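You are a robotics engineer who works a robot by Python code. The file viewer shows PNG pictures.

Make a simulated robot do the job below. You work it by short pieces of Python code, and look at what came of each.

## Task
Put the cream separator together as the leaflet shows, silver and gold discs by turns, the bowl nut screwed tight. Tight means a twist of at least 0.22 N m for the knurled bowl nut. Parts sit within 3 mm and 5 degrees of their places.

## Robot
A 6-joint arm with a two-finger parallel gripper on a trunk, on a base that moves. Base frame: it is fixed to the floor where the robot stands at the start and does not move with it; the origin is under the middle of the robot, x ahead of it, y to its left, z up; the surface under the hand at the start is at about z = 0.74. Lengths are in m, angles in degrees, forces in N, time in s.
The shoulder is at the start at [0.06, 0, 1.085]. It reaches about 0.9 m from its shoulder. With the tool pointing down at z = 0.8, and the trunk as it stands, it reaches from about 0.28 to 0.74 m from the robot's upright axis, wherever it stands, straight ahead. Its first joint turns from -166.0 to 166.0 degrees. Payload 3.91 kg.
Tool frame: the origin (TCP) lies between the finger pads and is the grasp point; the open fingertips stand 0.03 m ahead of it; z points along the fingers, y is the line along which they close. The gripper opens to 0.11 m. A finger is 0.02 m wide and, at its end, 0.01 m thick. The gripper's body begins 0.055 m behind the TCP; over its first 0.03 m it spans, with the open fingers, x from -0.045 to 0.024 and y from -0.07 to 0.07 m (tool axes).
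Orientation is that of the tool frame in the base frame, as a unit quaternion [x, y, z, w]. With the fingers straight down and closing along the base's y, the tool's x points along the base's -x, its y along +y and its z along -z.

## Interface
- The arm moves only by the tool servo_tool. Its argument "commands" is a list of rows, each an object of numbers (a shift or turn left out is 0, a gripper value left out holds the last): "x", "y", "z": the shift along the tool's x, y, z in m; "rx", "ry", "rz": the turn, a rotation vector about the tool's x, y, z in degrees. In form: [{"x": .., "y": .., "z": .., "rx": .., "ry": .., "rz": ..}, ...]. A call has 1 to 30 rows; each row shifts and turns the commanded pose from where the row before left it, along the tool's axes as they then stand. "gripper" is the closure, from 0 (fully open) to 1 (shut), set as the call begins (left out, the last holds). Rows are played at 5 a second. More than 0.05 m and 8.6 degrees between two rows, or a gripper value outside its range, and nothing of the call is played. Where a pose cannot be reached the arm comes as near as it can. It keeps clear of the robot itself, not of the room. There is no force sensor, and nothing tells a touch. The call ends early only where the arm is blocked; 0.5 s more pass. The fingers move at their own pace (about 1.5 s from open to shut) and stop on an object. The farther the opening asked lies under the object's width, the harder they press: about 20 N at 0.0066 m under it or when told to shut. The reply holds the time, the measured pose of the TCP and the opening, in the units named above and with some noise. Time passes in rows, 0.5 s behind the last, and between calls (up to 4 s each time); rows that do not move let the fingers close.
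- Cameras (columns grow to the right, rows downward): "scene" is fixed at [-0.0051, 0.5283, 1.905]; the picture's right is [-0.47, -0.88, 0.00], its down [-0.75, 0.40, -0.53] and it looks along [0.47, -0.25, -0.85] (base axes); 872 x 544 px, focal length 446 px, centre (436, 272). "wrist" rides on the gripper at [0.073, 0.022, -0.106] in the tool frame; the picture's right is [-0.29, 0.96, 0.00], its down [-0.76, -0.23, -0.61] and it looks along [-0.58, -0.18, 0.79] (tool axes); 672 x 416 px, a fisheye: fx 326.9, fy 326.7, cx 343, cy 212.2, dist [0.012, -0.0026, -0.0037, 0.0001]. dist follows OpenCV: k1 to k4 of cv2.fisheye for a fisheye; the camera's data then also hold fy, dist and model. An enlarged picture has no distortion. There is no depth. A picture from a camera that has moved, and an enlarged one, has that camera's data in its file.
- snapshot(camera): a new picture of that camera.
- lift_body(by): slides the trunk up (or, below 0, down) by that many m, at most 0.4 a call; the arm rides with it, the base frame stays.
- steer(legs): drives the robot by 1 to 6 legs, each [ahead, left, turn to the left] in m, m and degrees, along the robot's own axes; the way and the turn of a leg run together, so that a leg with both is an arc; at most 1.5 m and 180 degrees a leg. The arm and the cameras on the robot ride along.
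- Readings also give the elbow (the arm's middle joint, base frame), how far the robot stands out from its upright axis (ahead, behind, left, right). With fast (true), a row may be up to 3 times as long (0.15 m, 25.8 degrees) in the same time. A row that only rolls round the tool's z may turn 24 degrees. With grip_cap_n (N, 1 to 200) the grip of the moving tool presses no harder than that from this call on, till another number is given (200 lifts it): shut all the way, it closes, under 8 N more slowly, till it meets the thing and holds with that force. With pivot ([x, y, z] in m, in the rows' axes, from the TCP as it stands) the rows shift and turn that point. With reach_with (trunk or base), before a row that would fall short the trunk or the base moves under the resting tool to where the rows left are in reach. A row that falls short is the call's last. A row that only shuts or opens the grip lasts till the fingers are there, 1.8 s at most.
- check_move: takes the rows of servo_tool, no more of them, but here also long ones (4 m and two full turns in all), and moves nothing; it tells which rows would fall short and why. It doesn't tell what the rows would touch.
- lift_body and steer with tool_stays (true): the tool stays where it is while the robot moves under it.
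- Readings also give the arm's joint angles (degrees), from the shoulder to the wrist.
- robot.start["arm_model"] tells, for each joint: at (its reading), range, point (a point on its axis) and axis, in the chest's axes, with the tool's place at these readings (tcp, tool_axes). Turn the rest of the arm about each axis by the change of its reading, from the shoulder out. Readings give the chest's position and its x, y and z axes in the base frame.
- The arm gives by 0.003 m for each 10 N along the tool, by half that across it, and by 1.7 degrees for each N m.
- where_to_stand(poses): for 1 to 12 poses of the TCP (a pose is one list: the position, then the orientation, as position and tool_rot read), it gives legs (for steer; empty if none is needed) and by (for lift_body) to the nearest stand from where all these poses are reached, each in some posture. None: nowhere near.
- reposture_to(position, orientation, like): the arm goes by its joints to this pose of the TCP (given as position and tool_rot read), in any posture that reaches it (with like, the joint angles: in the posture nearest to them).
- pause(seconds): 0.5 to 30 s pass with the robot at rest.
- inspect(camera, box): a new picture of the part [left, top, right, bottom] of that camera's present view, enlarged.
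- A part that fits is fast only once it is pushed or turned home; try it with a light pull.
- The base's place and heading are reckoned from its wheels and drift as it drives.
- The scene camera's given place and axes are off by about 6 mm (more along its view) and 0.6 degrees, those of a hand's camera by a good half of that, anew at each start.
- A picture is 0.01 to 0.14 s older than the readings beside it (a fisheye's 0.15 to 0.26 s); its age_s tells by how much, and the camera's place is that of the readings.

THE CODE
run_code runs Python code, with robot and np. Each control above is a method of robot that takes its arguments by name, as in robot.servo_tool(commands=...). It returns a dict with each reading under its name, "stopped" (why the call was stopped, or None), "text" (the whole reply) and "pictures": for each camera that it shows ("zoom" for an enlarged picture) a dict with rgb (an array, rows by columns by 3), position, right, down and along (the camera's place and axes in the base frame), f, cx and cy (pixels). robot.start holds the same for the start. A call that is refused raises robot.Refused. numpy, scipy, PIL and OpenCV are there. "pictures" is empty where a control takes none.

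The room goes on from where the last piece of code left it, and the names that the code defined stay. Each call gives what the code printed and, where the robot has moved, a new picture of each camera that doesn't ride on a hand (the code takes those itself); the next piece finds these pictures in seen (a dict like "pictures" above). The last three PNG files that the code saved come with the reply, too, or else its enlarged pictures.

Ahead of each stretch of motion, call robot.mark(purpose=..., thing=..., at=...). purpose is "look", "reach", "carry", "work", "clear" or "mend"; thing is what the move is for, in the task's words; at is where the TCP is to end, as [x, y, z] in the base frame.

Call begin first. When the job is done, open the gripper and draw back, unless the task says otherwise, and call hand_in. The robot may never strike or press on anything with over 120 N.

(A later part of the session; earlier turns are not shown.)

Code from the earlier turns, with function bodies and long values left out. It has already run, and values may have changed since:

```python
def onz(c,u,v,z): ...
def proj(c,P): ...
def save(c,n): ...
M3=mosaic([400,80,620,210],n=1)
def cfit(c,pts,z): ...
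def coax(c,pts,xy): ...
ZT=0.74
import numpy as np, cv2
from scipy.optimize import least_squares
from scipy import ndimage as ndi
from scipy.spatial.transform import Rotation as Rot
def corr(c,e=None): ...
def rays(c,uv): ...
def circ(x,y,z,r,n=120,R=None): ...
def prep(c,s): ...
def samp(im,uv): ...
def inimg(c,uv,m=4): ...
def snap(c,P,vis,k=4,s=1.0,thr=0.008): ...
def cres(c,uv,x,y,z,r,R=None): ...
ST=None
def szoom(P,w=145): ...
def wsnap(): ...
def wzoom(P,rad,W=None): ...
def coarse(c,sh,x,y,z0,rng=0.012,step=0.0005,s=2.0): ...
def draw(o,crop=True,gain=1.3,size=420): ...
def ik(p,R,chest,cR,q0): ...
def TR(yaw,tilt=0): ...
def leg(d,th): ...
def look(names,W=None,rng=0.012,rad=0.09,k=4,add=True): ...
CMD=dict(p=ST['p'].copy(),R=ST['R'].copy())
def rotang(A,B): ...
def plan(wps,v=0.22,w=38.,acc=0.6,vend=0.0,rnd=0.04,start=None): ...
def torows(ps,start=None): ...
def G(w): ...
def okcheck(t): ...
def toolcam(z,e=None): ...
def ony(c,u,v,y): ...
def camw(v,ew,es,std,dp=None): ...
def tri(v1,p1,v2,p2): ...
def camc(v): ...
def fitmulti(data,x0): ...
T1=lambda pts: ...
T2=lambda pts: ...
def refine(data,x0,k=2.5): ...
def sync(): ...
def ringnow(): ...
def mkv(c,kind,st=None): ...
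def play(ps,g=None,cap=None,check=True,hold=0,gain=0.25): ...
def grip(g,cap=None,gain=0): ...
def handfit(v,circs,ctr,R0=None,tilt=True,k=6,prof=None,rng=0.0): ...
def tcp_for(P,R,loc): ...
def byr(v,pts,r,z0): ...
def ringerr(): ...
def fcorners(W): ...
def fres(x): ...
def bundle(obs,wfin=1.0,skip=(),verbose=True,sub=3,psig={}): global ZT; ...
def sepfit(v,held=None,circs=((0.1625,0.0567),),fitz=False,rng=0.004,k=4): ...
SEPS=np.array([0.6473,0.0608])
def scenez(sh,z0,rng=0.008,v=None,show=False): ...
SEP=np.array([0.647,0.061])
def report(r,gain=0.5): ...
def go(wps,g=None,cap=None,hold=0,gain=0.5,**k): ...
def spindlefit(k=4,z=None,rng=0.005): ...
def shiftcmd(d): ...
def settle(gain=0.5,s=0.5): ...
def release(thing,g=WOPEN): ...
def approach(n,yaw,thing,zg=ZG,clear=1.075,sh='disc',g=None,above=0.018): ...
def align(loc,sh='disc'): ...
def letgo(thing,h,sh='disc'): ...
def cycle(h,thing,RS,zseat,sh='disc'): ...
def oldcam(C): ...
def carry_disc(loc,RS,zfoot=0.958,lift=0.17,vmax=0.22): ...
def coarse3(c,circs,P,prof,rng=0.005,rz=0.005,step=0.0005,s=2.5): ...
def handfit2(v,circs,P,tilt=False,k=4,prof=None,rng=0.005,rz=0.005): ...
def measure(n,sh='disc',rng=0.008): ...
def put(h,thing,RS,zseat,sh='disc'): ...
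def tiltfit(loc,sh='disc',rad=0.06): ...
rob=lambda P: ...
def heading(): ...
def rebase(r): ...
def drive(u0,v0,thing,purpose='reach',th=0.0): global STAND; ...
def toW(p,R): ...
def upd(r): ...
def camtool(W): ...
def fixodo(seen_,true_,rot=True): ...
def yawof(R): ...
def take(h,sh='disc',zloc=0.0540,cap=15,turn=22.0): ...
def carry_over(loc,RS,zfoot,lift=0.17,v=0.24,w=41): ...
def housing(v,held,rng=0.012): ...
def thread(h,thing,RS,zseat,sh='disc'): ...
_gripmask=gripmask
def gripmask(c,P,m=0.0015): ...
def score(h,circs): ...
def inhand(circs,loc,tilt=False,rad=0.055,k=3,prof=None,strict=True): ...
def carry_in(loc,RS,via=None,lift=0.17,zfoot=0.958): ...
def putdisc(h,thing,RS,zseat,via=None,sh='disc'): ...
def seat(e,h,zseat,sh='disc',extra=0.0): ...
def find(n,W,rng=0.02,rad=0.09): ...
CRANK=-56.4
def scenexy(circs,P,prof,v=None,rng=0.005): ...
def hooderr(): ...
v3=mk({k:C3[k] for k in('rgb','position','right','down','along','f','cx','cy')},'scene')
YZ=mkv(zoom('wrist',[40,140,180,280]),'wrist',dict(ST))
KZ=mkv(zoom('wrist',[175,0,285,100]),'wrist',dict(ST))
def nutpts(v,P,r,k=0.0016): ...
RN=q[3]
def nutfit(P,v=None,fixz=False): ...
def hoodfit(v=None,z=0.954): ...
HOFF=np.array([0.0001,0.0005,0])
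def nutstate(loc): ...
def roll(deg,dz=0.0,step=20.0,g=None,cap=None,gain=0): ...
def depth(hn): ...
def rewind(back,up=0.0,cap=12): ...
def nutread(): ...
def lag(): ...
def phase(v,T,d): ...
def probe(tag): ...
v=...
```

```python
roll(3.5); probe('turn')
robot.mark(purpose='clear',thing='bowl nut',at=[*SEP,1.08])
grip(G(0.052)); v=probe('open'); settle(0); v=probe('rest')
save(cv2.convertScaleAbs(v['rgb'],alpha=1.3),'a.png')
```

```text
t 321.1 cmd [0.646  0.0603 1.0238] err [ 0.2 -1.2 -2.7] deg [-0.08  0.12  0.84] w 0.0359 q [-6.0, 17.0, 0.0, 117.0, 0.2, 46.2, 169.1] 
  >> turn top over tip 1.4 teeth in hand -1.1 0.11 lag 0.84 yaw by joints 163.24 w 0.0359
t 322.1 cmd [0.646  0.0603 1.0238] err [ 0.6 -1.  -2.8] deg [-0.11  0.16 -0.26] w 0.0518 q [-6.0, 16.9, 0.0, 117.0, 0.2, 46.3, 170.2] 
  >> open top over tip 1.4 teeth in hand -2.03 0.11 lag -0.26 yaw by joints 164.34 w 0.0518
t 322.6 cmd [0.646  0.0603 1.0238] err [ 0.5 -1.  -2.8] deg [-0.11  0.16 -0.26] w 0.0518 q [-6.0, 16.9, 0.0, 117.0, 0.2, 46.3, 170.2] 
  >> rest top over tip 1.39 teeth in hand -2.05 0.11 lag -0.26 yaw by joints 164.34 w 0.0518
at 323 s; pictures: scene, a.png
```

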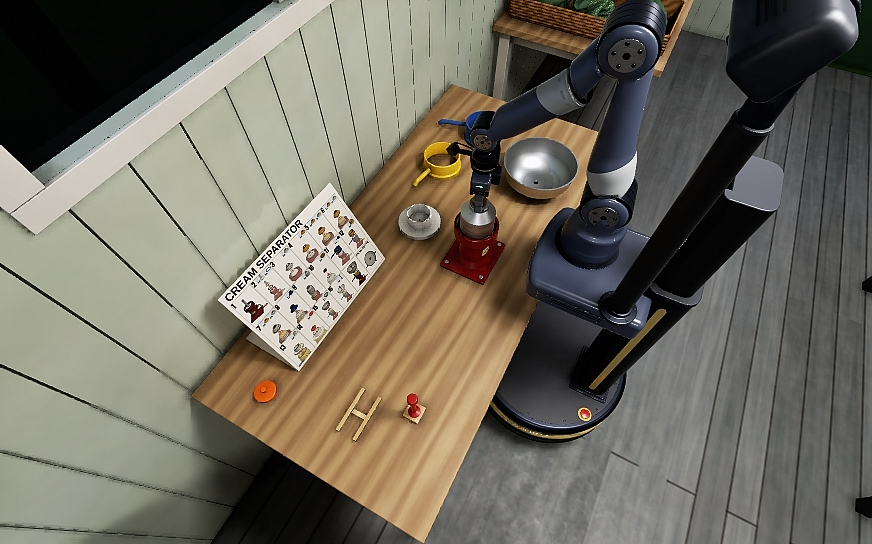

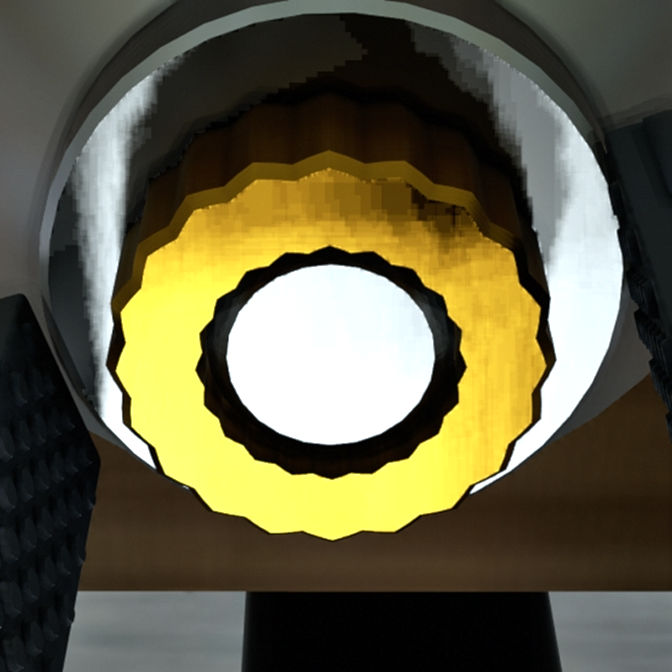

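```python
CMD['p'],CMD['R']=ST['meas'][0].copy(),ST['meas'][1].copy(); ST['p'],ST['R']=CMD['p'].copy(),CMD['R'].copy()
up=lambda im,box,s=3,a=1.6: cv2.resize(cv2.convertScaleAbs(im[box[1]:box[3],box[0]:box[2]],alpha=a),None,fx=s,fy=s,interpolation=cv2.INTER_CUBIC)
save(up(M3,[210,160,630,440]),'a.png'); save(up(M3,[50,350,400,660],a=1.2),'b.png'); save(cv2.resize(YZ['rgb'],None,fx=1.5,fy=1.5,interpolation=cv2.INTER_CUBIC),'c.png')
```

```text
at 323 s; pictures: a.png, b.png, c.png
```

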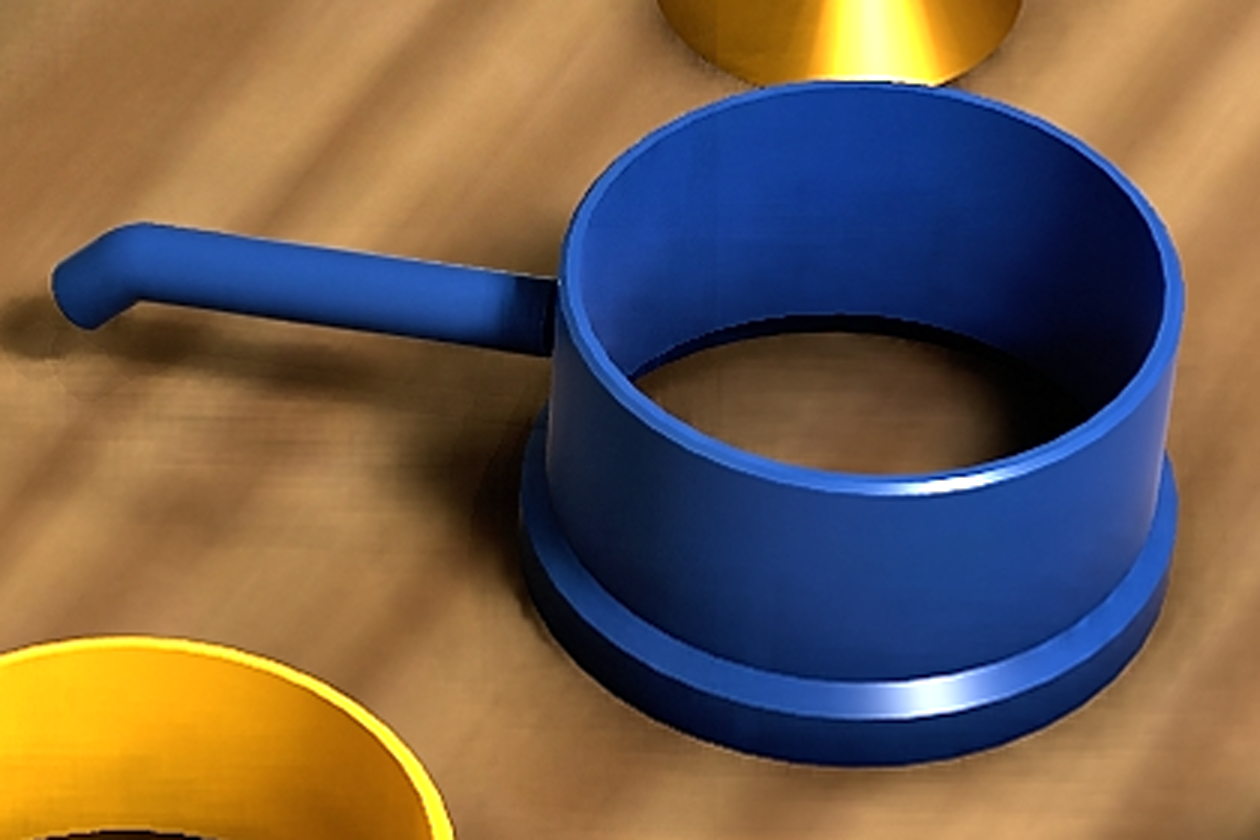

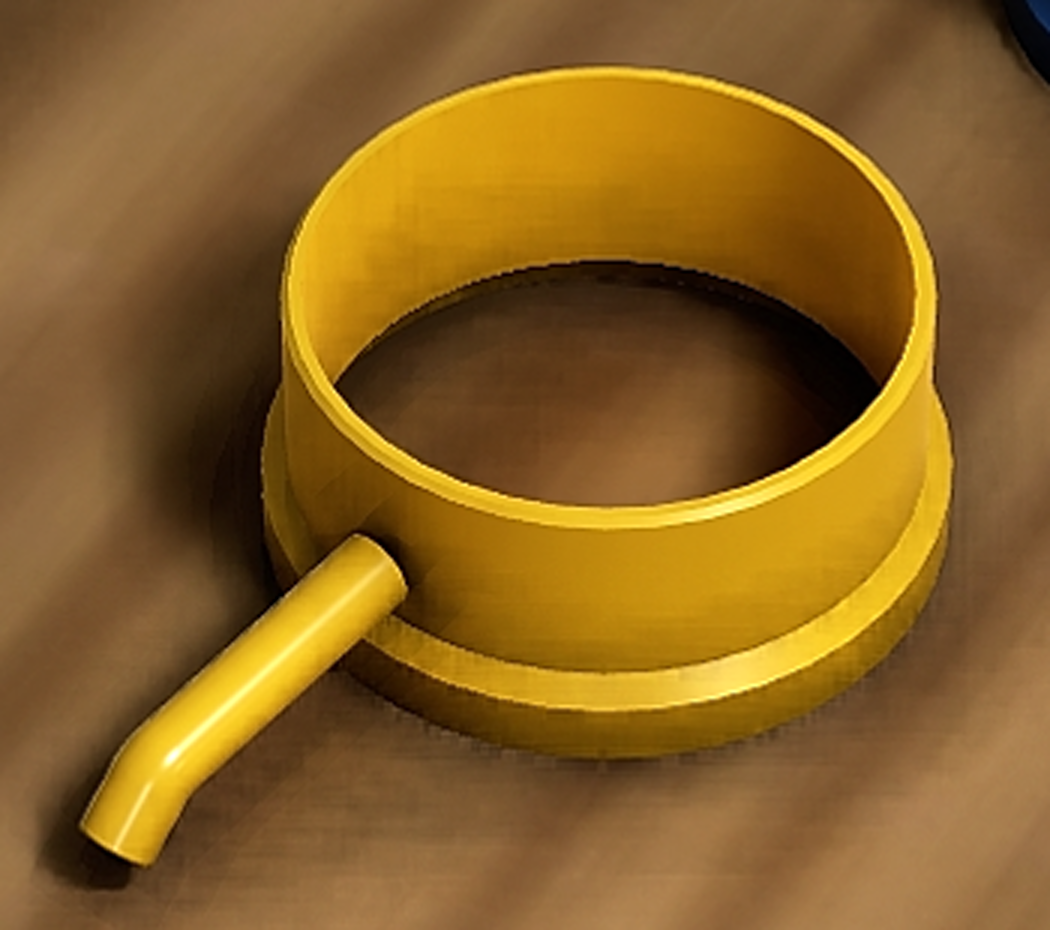

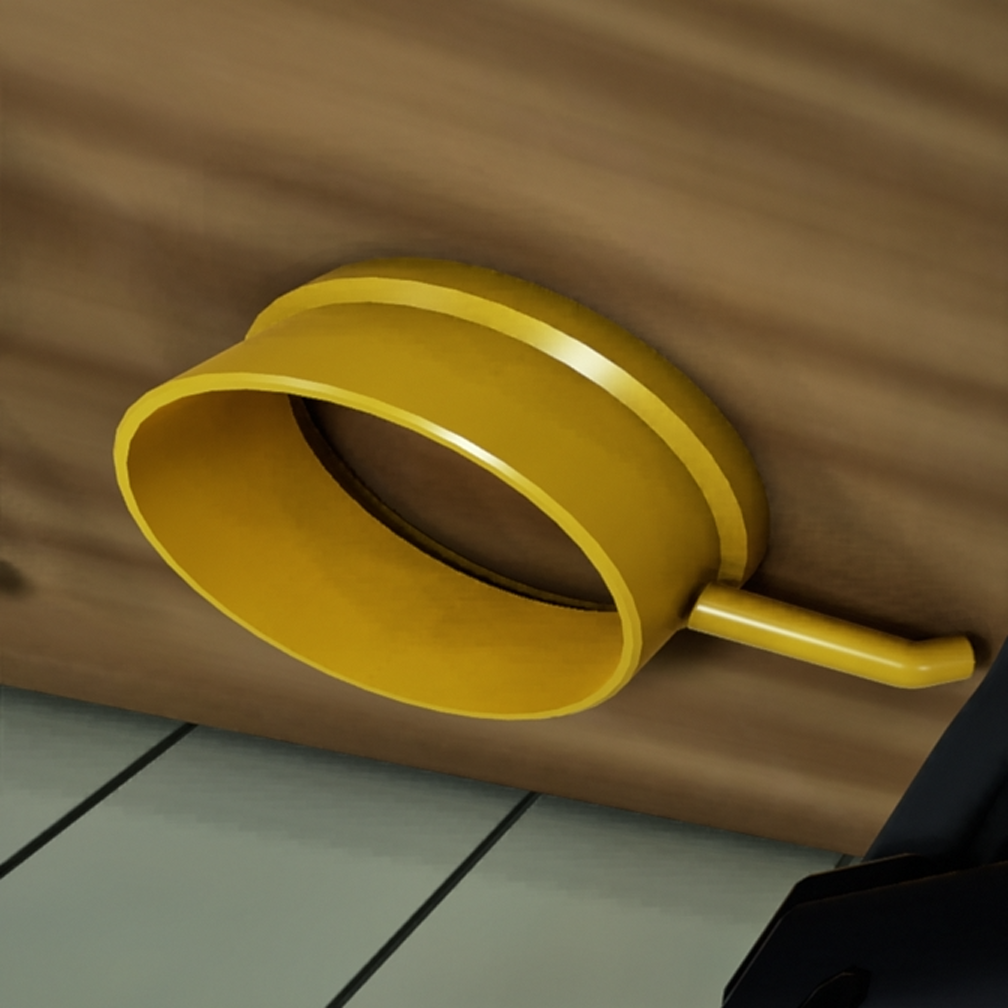

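```python
B_=lambda pts:[(210+x/3,160+y/3) for x,y in pts]; Y_=lambda pts:[(50+x/3,350+y/3) for x,y in pts]; Z_=lambda pts:[(x/1.5,y/1.5) for x,y in pts]
c3=corr(v3)
print('yellow top inner',fitmulti([(v3,Y_([(302,290),(915,285),(610,507),(605,80),(400,445),(820,445),(390,145),(830,150)])),(YZ,Z_([(127,470),(622,645),(255,390),(530,714),(430,441),(320,668),(560,531),(190,580)]))],[1.036,-0.04,0.795,0.06]))
q=fitmulti([(v3,Y_([(262,475),(953,465),(610,711),(420,668),(830,650)])),(YZ,Z_([(375,277),(600,355),(747,550),(280,296),(700,445)]))],[1.036,-0.04,0.752,0.069]); print('yellow skirt top',q); yc=q[0][:2]
print('yellow skirt bottom',coax(c3,Y_([(610,758),(430,722),(830,697)]),yc),cfit(c3,Y_([(610,758),(430,722),(830,697)]),ZT))
print('yellow wall foot',coax(c3,Y_([(610,672),(440,635),(830,605),(920,480)]),yc))
print('yellow inner step',coax(c3,Y_([(610,260),(420,310),(800,310)]),yc), coax(corr(YZ),Z_([(300,430),(420,545),(590,609)]),yc))
print('yellow top outer',coax(c3,Y_([(281,295),(936,285),(610,529),(400,465),(830,462)]),yc))
for z in(0.750,0.752,0.754): print('blue skirt top',cfit(c3,B_([(520,525),(1178,510),(860,719),(650,662),(1080,650)]),z))
bc=cfit(c3,B_([(520,525),(1178,510),(860,719),(650,662),(1080,650)]),q[0][2])[:2]
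print('blue top inner',coax(c3,B_([(581,265),(1164,285),(880,476),(860,91),(660,411),(1090,416),(680,133),(1070,152)]),bc))
print('blue inner step',coax(c3,B_([(850,315),(680,347),(1000,345)]),bc))
T_=tri(v3,Y_([(160,765)])[0],YZ,Z_([(915,665)])[0]); print('yellow elbow',T_,np.degrees(np.arctan2(*(T_[:2]-yc)[::-1])),np.linalg.norm(T_[:2]-yc))
T_=tri(v3,Y_([(378,565)])[0],YZ,Z_([(703,608)])[0]); print('yellow root',T_,np.degrees(np.arctan2(*(T_[:2]-yc)[::-1])),np.linalg.norm(T_[:2]-yc))
for z in(0.765,0.775,0.785):
    for p in B_([(552,316),(140,262)]): P=onz(c3,*p,z); print(z,np.degrees(np.arctan2(*(P[:2]-bc)[::-1])).round(1),np.linalg.norm(P[:2]-bc).round(4),end=' | ')
    print()
ck=corr(KZ); save(KZ,'a.png')
```

```text
yellow top inner (array([ 1.037 , -0.0413,  0.7976,  0.0595]), np.float64(0.5497458255372427))
yellow skirt top (array([ 1.0383, -0.042 ,  0.7515,  0.0691]), np.float64(0.4047516887104978))
yellow skirt bottom [ 1.0384 -0.0418  0.7372  0.0677] [ 1.0362 -0.0405  0.7397  0.0675]
yellow wall foot [ 1.0382 -0.0421  0.756   0.0627]
yellow inner step [ 1.0378 -0.0428  0.7496  0.0586] [ 1.0382 -0.0427  0.7431  0.0649]
yellow top outer [ 1.0383 -0.042   0.7959  0.0637]
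blue skirt top [ 1.1088 -0.2523  0.75    0.0696]
blue skirt top [ 1.1068 -0.2509  0.752   0.0695]
blue skirt top [ 1.1049 -0.2495  0.754   0.0694]
blue top inner [ 1.1068 -0.252   0.8042  0.0594]
blue inner step [ 1.1055 -0.2539  0.7434  0.064 ]
yellow elbow [0.9949 0.0795 0.7627] 109.62635835458697 0.12902026441921688
yellow root [1.0145 0.0219 0.772 ] 110.40051248928376 0.06817613512249016
0.765 30.6 0.0712 | 0.765 41.7 0.1574 | 
0.775 40.0 0.0666 | 0.775 46.0 0.1538 | 
0.785 50.6 0.064 | 0.785 50.6 0.1511 |
at 323 s; pictures: a.png
```

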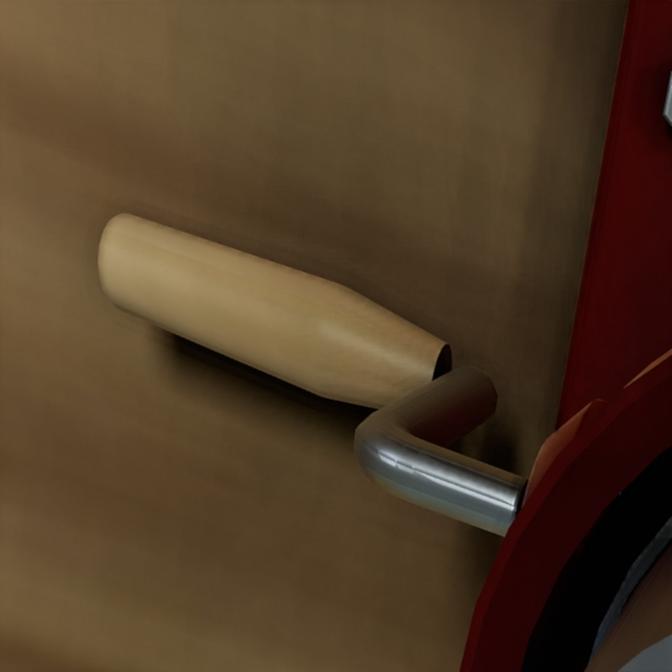

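```python
ck=corr(KZ)
for z in(0.76,0.77): a_,b_=onz(ck,108,262,z),onz(ck,440,378,z); print('crank',np.degrees(np.arctan2(*(a_-b_)[1::-1])),np.degrees(np.arctan2(*(a_[:2]-SEP)[::-1])))
BC=np.array([1.1068,-0.2518,0]); RW=0.0616; PSI=-100.
def wallpt(C,psi,r=RW): return C-TR(psi)[:,1]*r
g=wallpt(BC,PSI); robot.mark(purpose='reach',thing='blue spout',at=(g+[0,0,0.824]).tolist()); p0=CMD['p']
go([([p0[0],p0[1],1.085],None,0.035),(p0*[1,1,0]+[0.1,-0.07,1.08],None,0.08),(g+[0,0,0.96],TR(PSI),0.08),(g+[0,0,0.853],None)],g=None); 
grip(G(0.030),gain=0.5)
W=wsnap(); save(W,'w.png'); BV=wzoom(BC+[0,0,0.79],0.085,W); save(cv2.convertScaleAbs(BV['rgb'],alpha=1.6),'a.png')
zr=szoom([*SEP,0.99],90); save(cv2.convertScaleAbs(zr['rgb'],alpha=1.5),'b.png')
```

```text
crank -54.760083205328094 -56.092994935761894
crank -54.76008320532806 -56.91988240678531
t 327.5 cmd [ 1.0461 -0.2411  0.853 ] err [1.5 1.6 2.4] deg [ 0.12 -0.22 -0.04] w 0.0518 q [44.0, 76.6, 0.0, 39.8, 0.3, 63.4, 90.5] 
t 328.3 cmd [ 1.0469 -0.2403  0.8542] err [0.4 0.3 1.3] deg [ 0.05 -0.05 -0.02] w 0.0298 q [44.0, 76.6, 0.0, 39.8, 0.3, 63.5, 90.5]
at 328 s; pictures: scene, w.png, a.png, b.png
```

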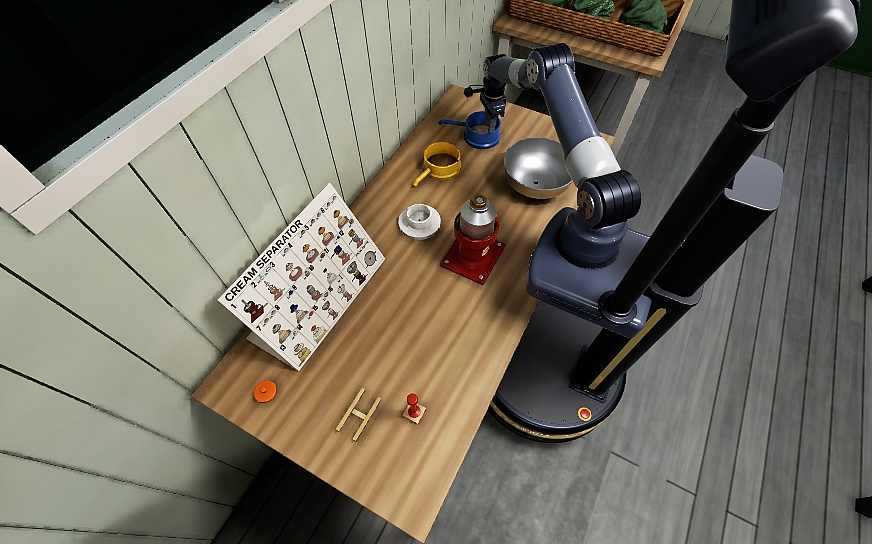

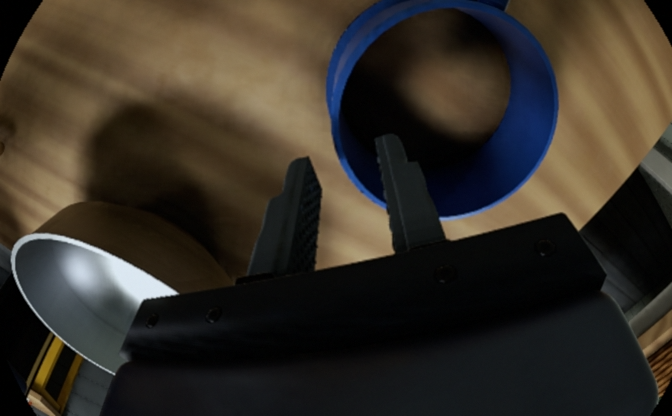

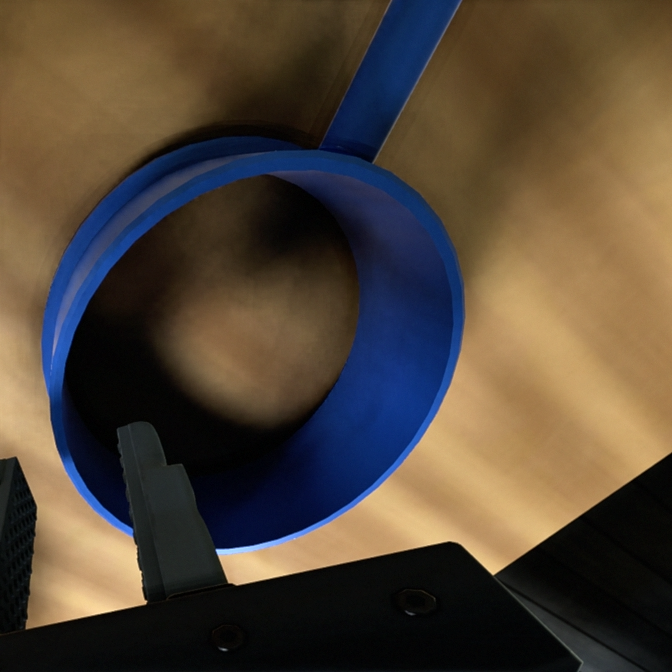

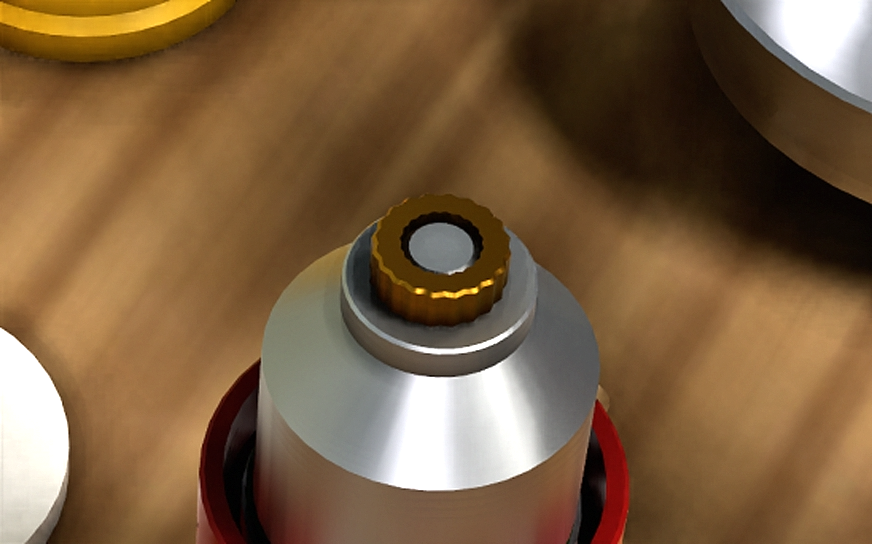

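```python
c=corr(BV); ip=[(270,175),(451,300),(160,226),(75,335),(415,215),(410,440),(300,531),(230,546)]
for z in(0.802,0.805,0.808): print(cfit(c,ip,z))
q=fitmulti([(v3,B_([(581,265),(1164,285),(880,476),(860,91),(660,411),(1090,416),(680,133),(1070,152)])),(BV,ip)],[1.107,-0.252,0.805,0.0595]); print(q)
SP=[[0,0.0595]]
h=handfit2(BV,SP,byr(BV,ip,0.0595,0.805)[:3],k=2,rng=0.001,rz=0.002); save(draw(h,size=700,gain=1.8),'a.png')
def plane(v,p1,p2):
    c=corr(v); d=rays(c,[p1,p2]); n=np.cross(d[0],d[1]); return n/np.linalg.norm(n),c['position']
def tubeplane(v,e1,e2):
    n1,o=plane(v,*e1); n2,_=plane(v,*e2); n2*=np.sign(n1@n2); n=n1+n2; return n/np.linalg.norm(n),o
n1,o1=tubeplane(BV,[(320,147),(391,0)],[(372,162),(461,0)]); n2,o2=tubeplane(v3,B_([(552,278),(160,223)]),B_([(548,355),(150,299)]))
d=np.cross(n1,n2); d/=np.linalg.norm(d); d*=np.sign(d[0]); print('tube dir',np.degrees(np.arctan2(d[1],d[0])),'slope',np.degrees(np.arcsin(d[2])))
A=np.array([n1,n2,[d[0],d[1],0]]); P=np.linalg.solve(A,[n1@o1,n2@o2,d[:2]@h['P'][:2]+0.11]); print(P,np.degrees(np.arctan2(*(P-h['P'])[1::-1])),P[2]-h['P'][2])
```

```text
[ 1.1043 -0.2548  0.802   0.0609]
[ 1.1038 -0.2532  0.805   0.0597]
[ 1.1033 -0.2517  0.808   0.0585]
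(array([ 1.1037, -0.2518,  0.807 ,  0.0587]), np.float64(1.1057349161999195))
  centre [ 1.1031 -0.2522  0.8068] tool mm [-2.15 57.15 48.22] tilt [0. 0.] med 0.24 133
tube dir 43.6752460357708 slope -4.980465029300374
[ 1.1826 -0.1755  0.777 ] 43.9720153991521 -0.02972236884242485
at 328 s; pictures: a.png
```

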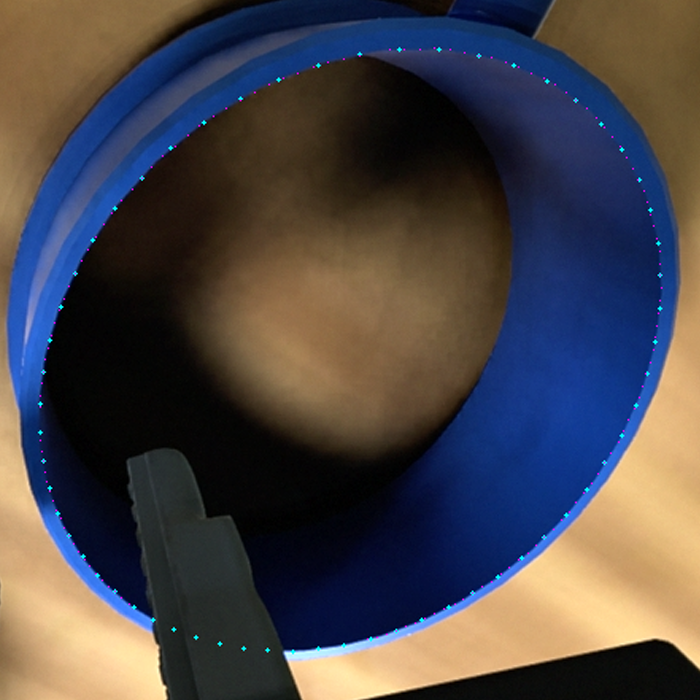

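```python
RW=0.0614; TUBE=43.8
g=wallpt(h['P'],PSI,RW)+[0,0,0.018]
go([(g+[0,0,0.014],TR(PSI),0.008),(g,None)],v=0.06)
grip(1.0,cap=20,gain=0.3)
def ringfit(loc,tilt=True,r=0.0595):
    P=ST['p']+ST['R']@np.array(loc); v=wzoom(P,0.085); h=handfit2(v,[[0,r]],P,tilt=tilt,k=3,rng=0.004,rz=0.006); return h
h0=ringfit([0,RW,0.018],tilt=False); Rg=ST['R'].copy()
robot.mark(purpose='carry',thing='blue spout',at=(wallpt(np.r_[SEP,0.983],PSI+99.8)).tolist())
go([(CMD['p']+[0,0,0.03],None)],v=0.08); settle()
h=ringfit(h0['loc']); save(draw(h,size=700,gain=1.8),'a.png')
zr=szoom(h['P']+[0.02,0.02,-0.02],120); save(cv2.convertScaleAbs(zr['rgb'],alpha=1.5),'b.png')
```

```text
t 329.6 cmd [ 1.0426 -0.2415  0.8248] err [0.5 0.5 1.8] deg [ 0.17 -0.14 -0.07] w 0.0298 q [44.2, 79.1, 0.0, 40.1, 0.3, 60.6, 90.3] 
t 330.3 cmd [ 1.0429 -0.2413  0.8257] err [-0.1 -0.3  0.9] deg [ 0.08  0.07 -0.02] w 0.0042 q [44.2, 79.2, 0.0, 40.1, 0.3, 60.7, 90.2] 
  centre [ 1.1017 -0.2468  0.8136] tool mm [ 4.91 58.87 12.38] tilt [-0.  0.] med 0.24 94
t 331.4 cmd [ 1.0429 -0.2414  0.856 ] err [1.5 0.6 0.3] deg [ 0.05  0.24 -0.01] w 0.0046 q [44.2, 76.1, 0.0, 40.8, 0.2, 63.2, 90.3] 
t 331.9 cmd [ 1.0436 -0.241   0.8561] err [-0.7  0.1 -0.2] deg [0.07 0.04 0.01] w 0.0046 q [44.3, 76.0, 0.0, 41.1, 0.2, 63.1, 90.3] 
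  centre [ 1.1021 -0.2465  0.8434] tool mm [ 4.81 58.91 12.48] tilt [-0.23  1.23] med 0.24 95
at 332 s; pictures: scene, a.png, b.png
```

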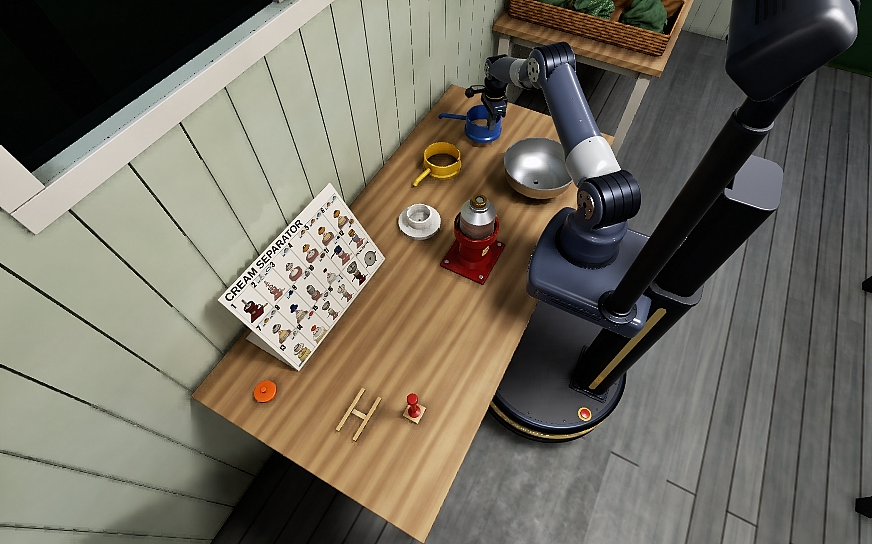

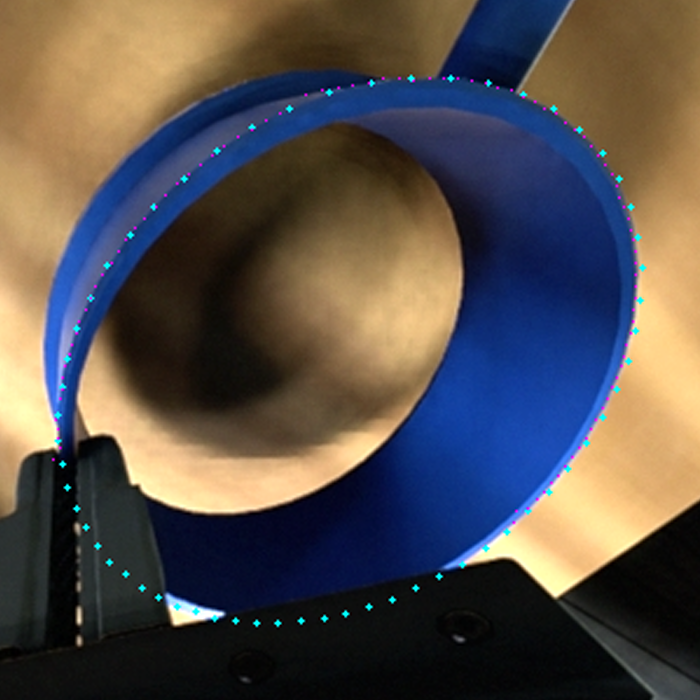

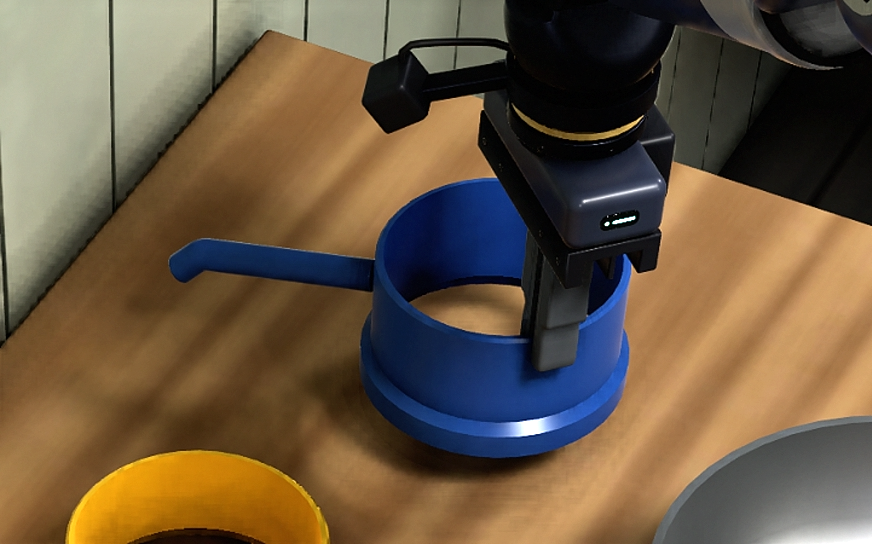

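```python
def ringfit(loc,H=0.057,R0=None,rng=0.004,v=None):
    """loc: centre of the top rim in the tool frame"""
    P=ST['p']+ST['R']@np.array(loc); v=v or wzoom(P,0.085); c=corr(v); R0=np.eye(3) if R0 is None else R0
    cs=[(-0.001,0.0636),(0,0.0595),(-H,0.0595)]
    if rng: P=coarse3(c,cs[:2],P,None,rng,0.004)
    p=np.r_[P,0,0]; RR=lambda p:Rot.from_rotvec([p[3],p[4],0]).as_matrix()@R0
    for it,kk in enumerate((4,8,3)):
        R=RR(p); E=[]
        for j,(z,r) in enumerate(cs):
            Q=circ(*(p[:3]+R[:,2]*z),r,200,R); m=_gripmask(c,Q,0.002)
            if j==2:
                d=c['position']-Q; t=((p[:3]-Q)@R[:,2])/(d@R[:,2]); m&=np.linalg.norm(Q+d*t[:,None]-p[:3],axis=1)<0.057
                if it==0: m[:]=False
            E.append(snap(c,Q,m,kk if j==2 else 3))
        f=lambda p:np.r_[np.concatenate([cres(c,e,*(p[:3]+RR(p)[:,2]*z),r,RR(p)) for e,(z,r) in zip(E,cs) if len(e)]),p[3:]*10]
        s=least_squares(f,p,loss='cauchy',f_scale=0.7,x_scale=[.001]*3+[.02]*2); p=s.x
    loc=(p[:3]-v['st']['p'])@v['st']['R']; R=RR(p)
    print('  ring top',p[:3],'tool',(loc*1e3).round(2),'tilt',np.degrees(Rot.from_matrix(R).as_rotvec()[:2]).round(2),'med',np.median(abs(s.fun)).round(2),[len(e) for e in E])
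    return dict(x=p[0],y=p[1],z=p[2],P=p[:3].copy(),R=R,loc=loc,E=E,v=v,sh=dict(c=cs))
def draw(o,crop=True,gain=1.3,size=420):
    c=corr(o['v']); im=cv2.convertScaleAbs(c['rgb'],alpha=gain).copy(); al=[]; R=o.get('R',np.eye(3)); P=np.array([o['x'],o['y'],o['z']])
    for (z,r),e in zip(o['sh']['c'],o['E']):
        uv_=proj(c,circ(*(P+R[:,2]*z),r,60,R)); al.append(uv_)
        for p in uv_: cv2.circle(im,tuple(np.round(p).astype(int).tolist()),1,(0,255,255),-1)
        for p in e: cv2.circle(im,tuple(np.round(p).astype(int).tolist()),0,(255,0,255),-1)
    if crop:
        al=np.vstack(al); m=(al.max(0)+al.min(0))/2; h=(al.max(0)-al.min(0)).max()/2+25; s=size/2/h
        im=cv2.warpAffine(im,np.array([[s,0,size/2-s*m[0]],[0,s,size/2-s*m[1]]]),(size,size),flags=cv2.INTER_CUBIC)
    return im
hb=ringfit((np.array([1.1031,-0.2522,0.8068])-BV['st']['p'])@BV['st']['R'],v=None) if False else None
h=ringfit([0,RW,0.019]); save(draw(h,size=700,gain=1.8),'a.png')
def tubeangle(h,guess,dz,slope,rt=0.007,r0=0.072,r1=0.125,v=None):
    """angle of the tube about the ring's axis; dz: its axis under the top at r=0.11"""
    v=v or h['v']; c=corr(v); im=prep(c,1.0); best=[]
    rr=np.linspace(r0,r1,25)
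    for a in np.arange(guess-8,guess+8,0.1):
        u=np.array([np.cos(np.radians(a)),np.sin(np.radians(a)),0]); Q=h['P']+(rr[:,None]*u+np.outer(dz+(rr-0.11)*np.tan(np.radians(slope)),[0,0,1]))@h['R'].T
        t=Q[-1]-Q[0]; n=np.cross(t,Q-c['position']); n/=np.linalg.norm(n,axis=1)[:,None]; sc=0
        for sg in(1,-1):
            U1,U2=proj(c,Q+sg*n*(rt-0.0007)),proj(c,Q+sg*n*(rt+0.0007)); m=inimg(c,U1); sc+=np.linalg.norm(samp(im,U1)-samp(im,U2),axis=1)[m].mean() if m.sum()>3 else 0
        best.append((sc,a))
    b=np.array(best); k=b[:,0]>0.9*b[:,0].max(); a=b[k,1].mean(); print('  tube',v['kind'],round(a,2),'score',b[:,0].max().round(2),'width',np.ptp(b[k,1]).round(1)); return a
tubeangle(dict(P=np.array([1.1031,-0.2522,0.8068]),R=np.eye(3),v=BV),44,-0.0297,-5)
TUBE=tubeangle(h,44,-0.0297,-5); tubeangle(h,44,-0.0297,-5,v=zr)
```

```text
ring top [ 1.1035 -0.2513  0.8374] tool [ 0.33 61.19 18.48] tilt [0.98 1.05] med 0.39 [114, 100, 96]
  tube wrist 44.15 score 0.43 width 0.3
  tube wrist 43.9 score 0.5 width 0.4
  tube scene 45.1 score 0.46 width 0.8
at 332 s; pictures: a.png
```

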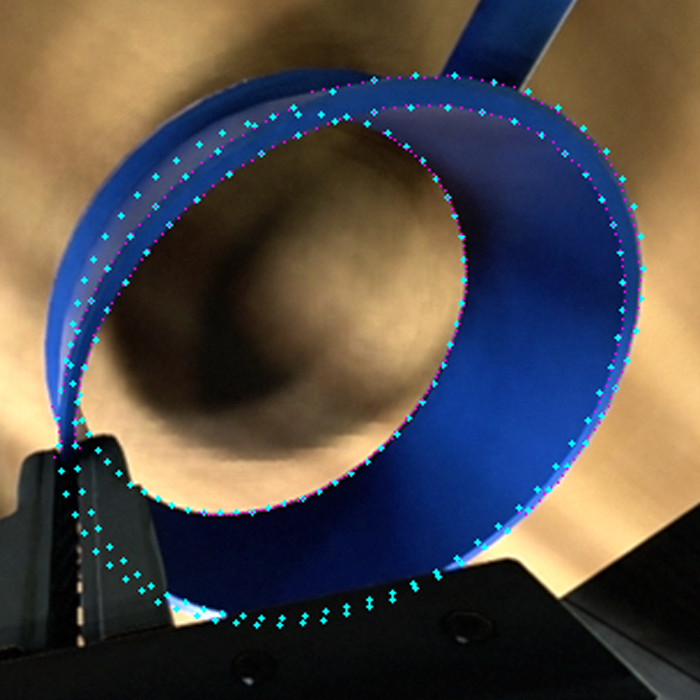

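```python
import inspect as _i
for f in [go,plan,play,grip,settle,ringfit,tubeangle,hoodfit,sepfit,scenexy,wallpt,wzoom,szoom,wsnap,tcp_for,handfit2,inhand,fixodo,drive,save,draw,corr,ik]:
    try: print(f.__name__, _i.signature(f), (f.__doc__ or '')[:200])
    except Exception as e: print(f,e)
print(h)
print(CMD, {k:ST[k] for k in ST})
print(SEP,SEPS,HOFF,CRANK,TUBE,PSI)
s=robot.snapshot(camera='scene'); save(s['pictures']['scene'],'a.png') if False else None
from PIL import Image
Image.fromarray(s['pictures']['scene']['rgb']).resize((1744,1088)).save('scene.png')
w=robot.snapshot(camera='wrist'); Image.fromarray(w['pictures']['wrist']['rgb']).resize((1344,832)).save('wrist.png')
print(w['text'])
```

```text
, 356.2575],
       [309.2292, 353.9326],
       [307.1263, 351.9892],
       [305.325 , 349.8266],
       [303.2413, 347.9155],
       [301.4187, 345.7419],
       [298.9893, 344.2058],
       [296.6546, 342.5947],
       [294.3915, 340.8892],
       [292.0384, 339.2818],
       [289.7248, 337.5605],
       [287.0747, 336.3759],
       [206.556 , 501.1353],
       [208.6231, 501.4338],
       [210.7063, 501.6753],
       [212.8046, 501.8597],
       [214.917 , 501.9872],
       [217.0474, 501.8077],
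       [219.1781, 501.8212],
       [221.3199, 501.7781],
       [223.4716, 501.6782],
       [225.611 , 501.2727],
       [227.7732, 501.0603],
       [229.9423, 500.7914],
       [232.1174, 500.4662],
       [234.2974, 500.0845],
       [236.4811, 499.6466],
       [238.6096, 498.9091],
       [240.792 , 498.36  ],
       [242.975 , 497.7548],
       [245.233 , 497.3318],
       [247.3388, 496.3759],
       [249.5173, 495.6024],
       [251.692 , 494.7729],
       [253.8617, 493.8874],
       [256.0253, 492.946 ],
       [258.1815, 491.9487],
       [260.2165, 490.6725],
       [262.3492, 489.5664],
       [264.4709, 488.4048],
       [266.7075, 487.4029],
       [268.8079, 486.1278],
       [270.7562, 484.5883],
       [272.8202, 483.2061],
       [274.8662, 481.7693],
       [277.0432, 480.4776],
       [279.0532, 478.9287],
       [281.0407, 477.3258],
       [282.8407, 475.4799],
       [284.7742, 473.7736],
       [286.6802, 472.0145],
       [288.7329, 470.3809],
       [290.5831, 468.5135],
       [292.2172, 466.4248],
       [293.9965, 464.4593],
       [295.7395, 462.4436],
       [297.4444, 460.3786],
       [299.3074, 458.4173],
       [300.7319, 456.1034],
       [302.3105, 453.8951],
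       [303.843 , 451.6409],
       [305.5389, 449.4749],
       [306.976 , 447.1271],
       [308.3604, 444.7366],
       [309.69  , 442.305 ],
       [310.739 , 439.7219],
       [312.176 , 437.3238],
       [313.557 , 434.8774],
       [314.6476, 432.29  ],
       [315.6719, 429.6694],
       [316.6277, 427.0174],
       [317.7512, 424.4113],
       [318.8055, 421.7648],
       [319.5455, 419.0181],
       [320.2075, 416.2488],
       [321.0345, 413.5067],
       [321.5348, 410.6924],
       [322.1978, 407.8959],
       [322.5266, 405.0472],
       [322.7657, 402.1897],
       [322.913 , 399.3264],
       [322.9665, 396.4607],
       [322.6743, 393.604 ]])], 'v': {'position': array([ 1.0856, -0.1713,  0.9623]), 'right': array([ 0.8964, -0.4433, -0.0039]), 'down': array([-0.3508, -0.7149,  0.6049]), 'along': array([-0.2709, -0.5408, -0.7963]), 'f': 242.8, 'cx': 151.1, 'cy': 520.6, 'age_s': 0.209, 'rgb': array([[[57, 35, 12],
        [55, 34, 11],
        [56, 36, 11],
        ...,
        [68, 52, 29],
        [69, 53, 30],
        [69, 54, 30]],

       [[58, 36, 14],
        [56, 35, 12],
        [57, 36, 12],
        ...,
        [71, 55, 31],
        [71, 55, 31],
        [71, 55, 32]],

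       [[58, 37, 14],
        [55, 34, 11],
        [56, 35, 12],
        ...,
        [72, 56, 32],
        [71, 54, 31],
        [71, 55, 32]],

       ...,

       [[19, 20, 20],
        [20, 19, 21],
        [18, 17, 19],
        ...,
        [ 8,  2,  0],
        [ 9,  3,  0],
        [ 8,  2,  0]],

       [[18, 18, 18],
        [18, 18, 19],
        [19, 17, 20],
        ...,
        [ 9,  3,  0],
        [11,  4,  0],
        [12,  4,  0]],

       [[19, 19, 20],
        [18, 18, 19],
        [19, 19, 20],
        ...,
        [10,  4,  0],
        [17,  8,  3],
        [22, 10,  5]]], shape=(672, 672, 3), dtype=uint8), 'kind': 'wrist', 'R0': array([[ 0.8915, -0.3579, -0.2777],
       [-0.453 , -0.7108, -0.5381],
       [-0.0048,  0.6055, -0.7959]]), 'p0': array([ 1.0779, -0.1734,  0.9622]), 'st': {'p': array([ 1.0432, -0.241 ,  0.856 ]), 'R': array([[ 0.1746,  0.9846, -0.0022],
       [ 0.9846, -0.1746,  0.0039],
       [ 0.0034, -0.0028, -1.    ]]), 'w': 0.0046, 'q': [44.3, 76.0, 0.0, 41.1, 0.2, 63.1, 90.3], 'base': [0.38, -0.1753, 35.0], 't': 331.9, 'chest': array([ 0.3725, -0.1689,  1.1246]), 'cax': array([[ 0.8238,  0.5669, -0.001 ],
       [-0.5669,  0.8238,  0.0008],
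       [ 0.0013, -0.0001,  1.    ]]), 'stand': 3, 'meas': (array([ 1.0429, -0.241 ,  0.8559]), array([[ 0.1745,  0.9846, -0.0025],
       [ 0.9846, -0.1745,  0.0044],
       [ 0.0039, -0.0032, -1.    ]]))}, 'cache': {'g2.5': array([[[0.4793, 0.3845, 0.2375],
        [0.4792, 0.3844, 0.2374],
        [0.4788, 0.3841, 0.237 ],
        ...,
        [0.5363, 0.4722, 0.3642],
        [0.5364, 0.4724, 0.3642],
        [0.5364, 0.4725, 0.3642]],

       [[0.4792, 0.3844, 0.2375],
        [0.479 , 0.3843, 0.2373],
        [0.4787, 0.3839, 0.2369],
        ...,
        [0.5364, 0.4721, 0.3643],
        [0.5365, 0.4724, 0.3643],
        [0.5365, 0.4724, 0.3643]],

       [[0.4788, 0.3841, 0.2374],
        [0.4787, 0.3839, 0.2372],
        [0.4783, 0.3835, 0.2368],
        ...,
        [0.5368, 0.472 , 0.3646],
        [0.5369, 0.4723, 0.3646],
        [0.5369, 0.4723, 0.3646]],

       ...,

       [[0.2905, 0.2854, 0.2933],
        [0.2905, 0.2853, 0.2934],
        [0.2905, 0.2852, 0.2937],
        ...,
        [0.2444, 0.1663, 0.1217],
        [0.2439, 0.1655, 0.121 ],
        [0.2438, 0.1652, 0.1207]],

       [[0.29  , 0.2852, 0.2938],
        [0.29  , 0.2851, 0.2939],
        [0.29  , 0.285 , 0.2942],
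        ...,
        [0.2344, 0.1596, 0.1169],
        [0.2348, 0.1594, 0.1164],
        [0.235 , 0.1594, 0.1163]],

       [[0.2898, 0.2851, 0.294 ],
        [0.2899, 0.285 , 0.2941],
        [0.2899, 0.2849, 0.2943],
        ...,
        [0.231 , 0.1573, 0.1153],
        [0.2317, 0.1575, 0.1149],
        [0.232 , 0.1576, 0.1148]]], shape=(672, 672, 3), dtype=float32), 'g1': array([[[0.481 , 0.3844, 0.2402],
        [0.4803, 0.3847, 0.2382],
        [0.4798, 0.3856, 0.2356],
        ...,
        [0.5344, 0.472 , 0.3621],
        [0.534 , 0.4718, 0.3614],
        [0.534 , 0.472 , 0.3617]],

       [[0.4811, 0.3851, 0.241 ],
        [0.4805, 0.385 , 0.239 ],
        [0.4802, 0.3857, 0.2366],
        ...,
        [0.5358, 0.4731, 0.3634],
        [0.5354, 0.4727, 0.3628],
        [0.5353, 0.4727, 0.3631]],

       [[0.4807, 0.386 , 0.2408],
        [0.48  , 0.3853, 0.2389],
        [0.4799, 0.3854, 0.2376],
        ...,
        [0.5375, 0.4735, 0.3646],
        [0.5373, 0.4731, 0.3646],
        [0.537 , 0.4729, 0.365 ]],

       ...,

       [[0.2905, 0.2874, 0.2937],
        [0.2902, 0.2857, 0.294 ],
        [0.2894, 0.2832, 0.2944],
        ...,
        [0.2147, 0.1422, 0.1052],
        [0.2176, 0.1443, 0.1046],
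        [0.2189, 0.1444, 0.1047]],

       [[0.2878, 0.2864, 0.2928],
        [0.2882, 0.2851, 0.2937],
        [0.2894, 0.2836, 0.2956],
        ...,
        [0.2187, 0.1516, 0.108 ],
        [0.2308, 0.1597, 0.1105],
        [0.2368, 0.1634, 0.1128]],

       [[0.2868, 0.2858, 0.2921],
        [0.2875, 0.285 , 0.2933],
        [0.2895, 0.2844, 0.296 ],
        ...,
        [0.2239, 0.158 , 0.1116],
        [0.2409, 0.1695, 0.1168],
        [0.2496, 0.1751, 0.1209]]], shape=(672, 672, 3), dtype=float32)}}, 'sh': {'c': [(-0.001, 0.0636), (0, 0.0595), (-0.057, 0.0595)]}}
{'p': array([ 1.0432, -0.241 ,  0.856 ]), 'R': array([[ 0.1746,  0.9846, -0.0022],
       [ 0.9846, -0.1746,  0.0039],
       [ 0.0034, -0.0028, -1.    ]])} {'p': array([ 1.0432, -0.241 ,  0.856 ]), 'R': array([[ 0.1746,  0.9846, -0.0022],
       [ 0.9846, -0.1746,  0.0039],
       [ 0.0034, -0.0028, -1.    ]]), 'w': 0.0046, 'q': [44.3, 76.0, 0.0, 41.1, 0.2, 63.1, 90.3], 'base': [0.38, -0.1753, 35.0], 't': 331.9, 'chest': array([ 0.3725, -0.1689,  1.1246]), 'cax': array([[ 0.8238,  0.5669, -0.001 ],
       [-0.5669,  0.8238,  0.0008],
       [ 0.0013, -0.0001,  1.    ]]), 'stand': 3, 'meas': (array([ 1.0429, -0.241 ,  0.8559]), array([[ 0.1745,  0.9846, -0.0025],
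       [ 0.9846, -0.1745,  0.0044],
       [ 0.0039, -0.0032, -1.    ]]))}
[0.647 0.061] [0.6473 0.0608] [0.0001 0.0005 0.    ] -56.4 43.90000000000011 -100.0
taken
at 332 s; pictures: scene.png, wrist.png
```

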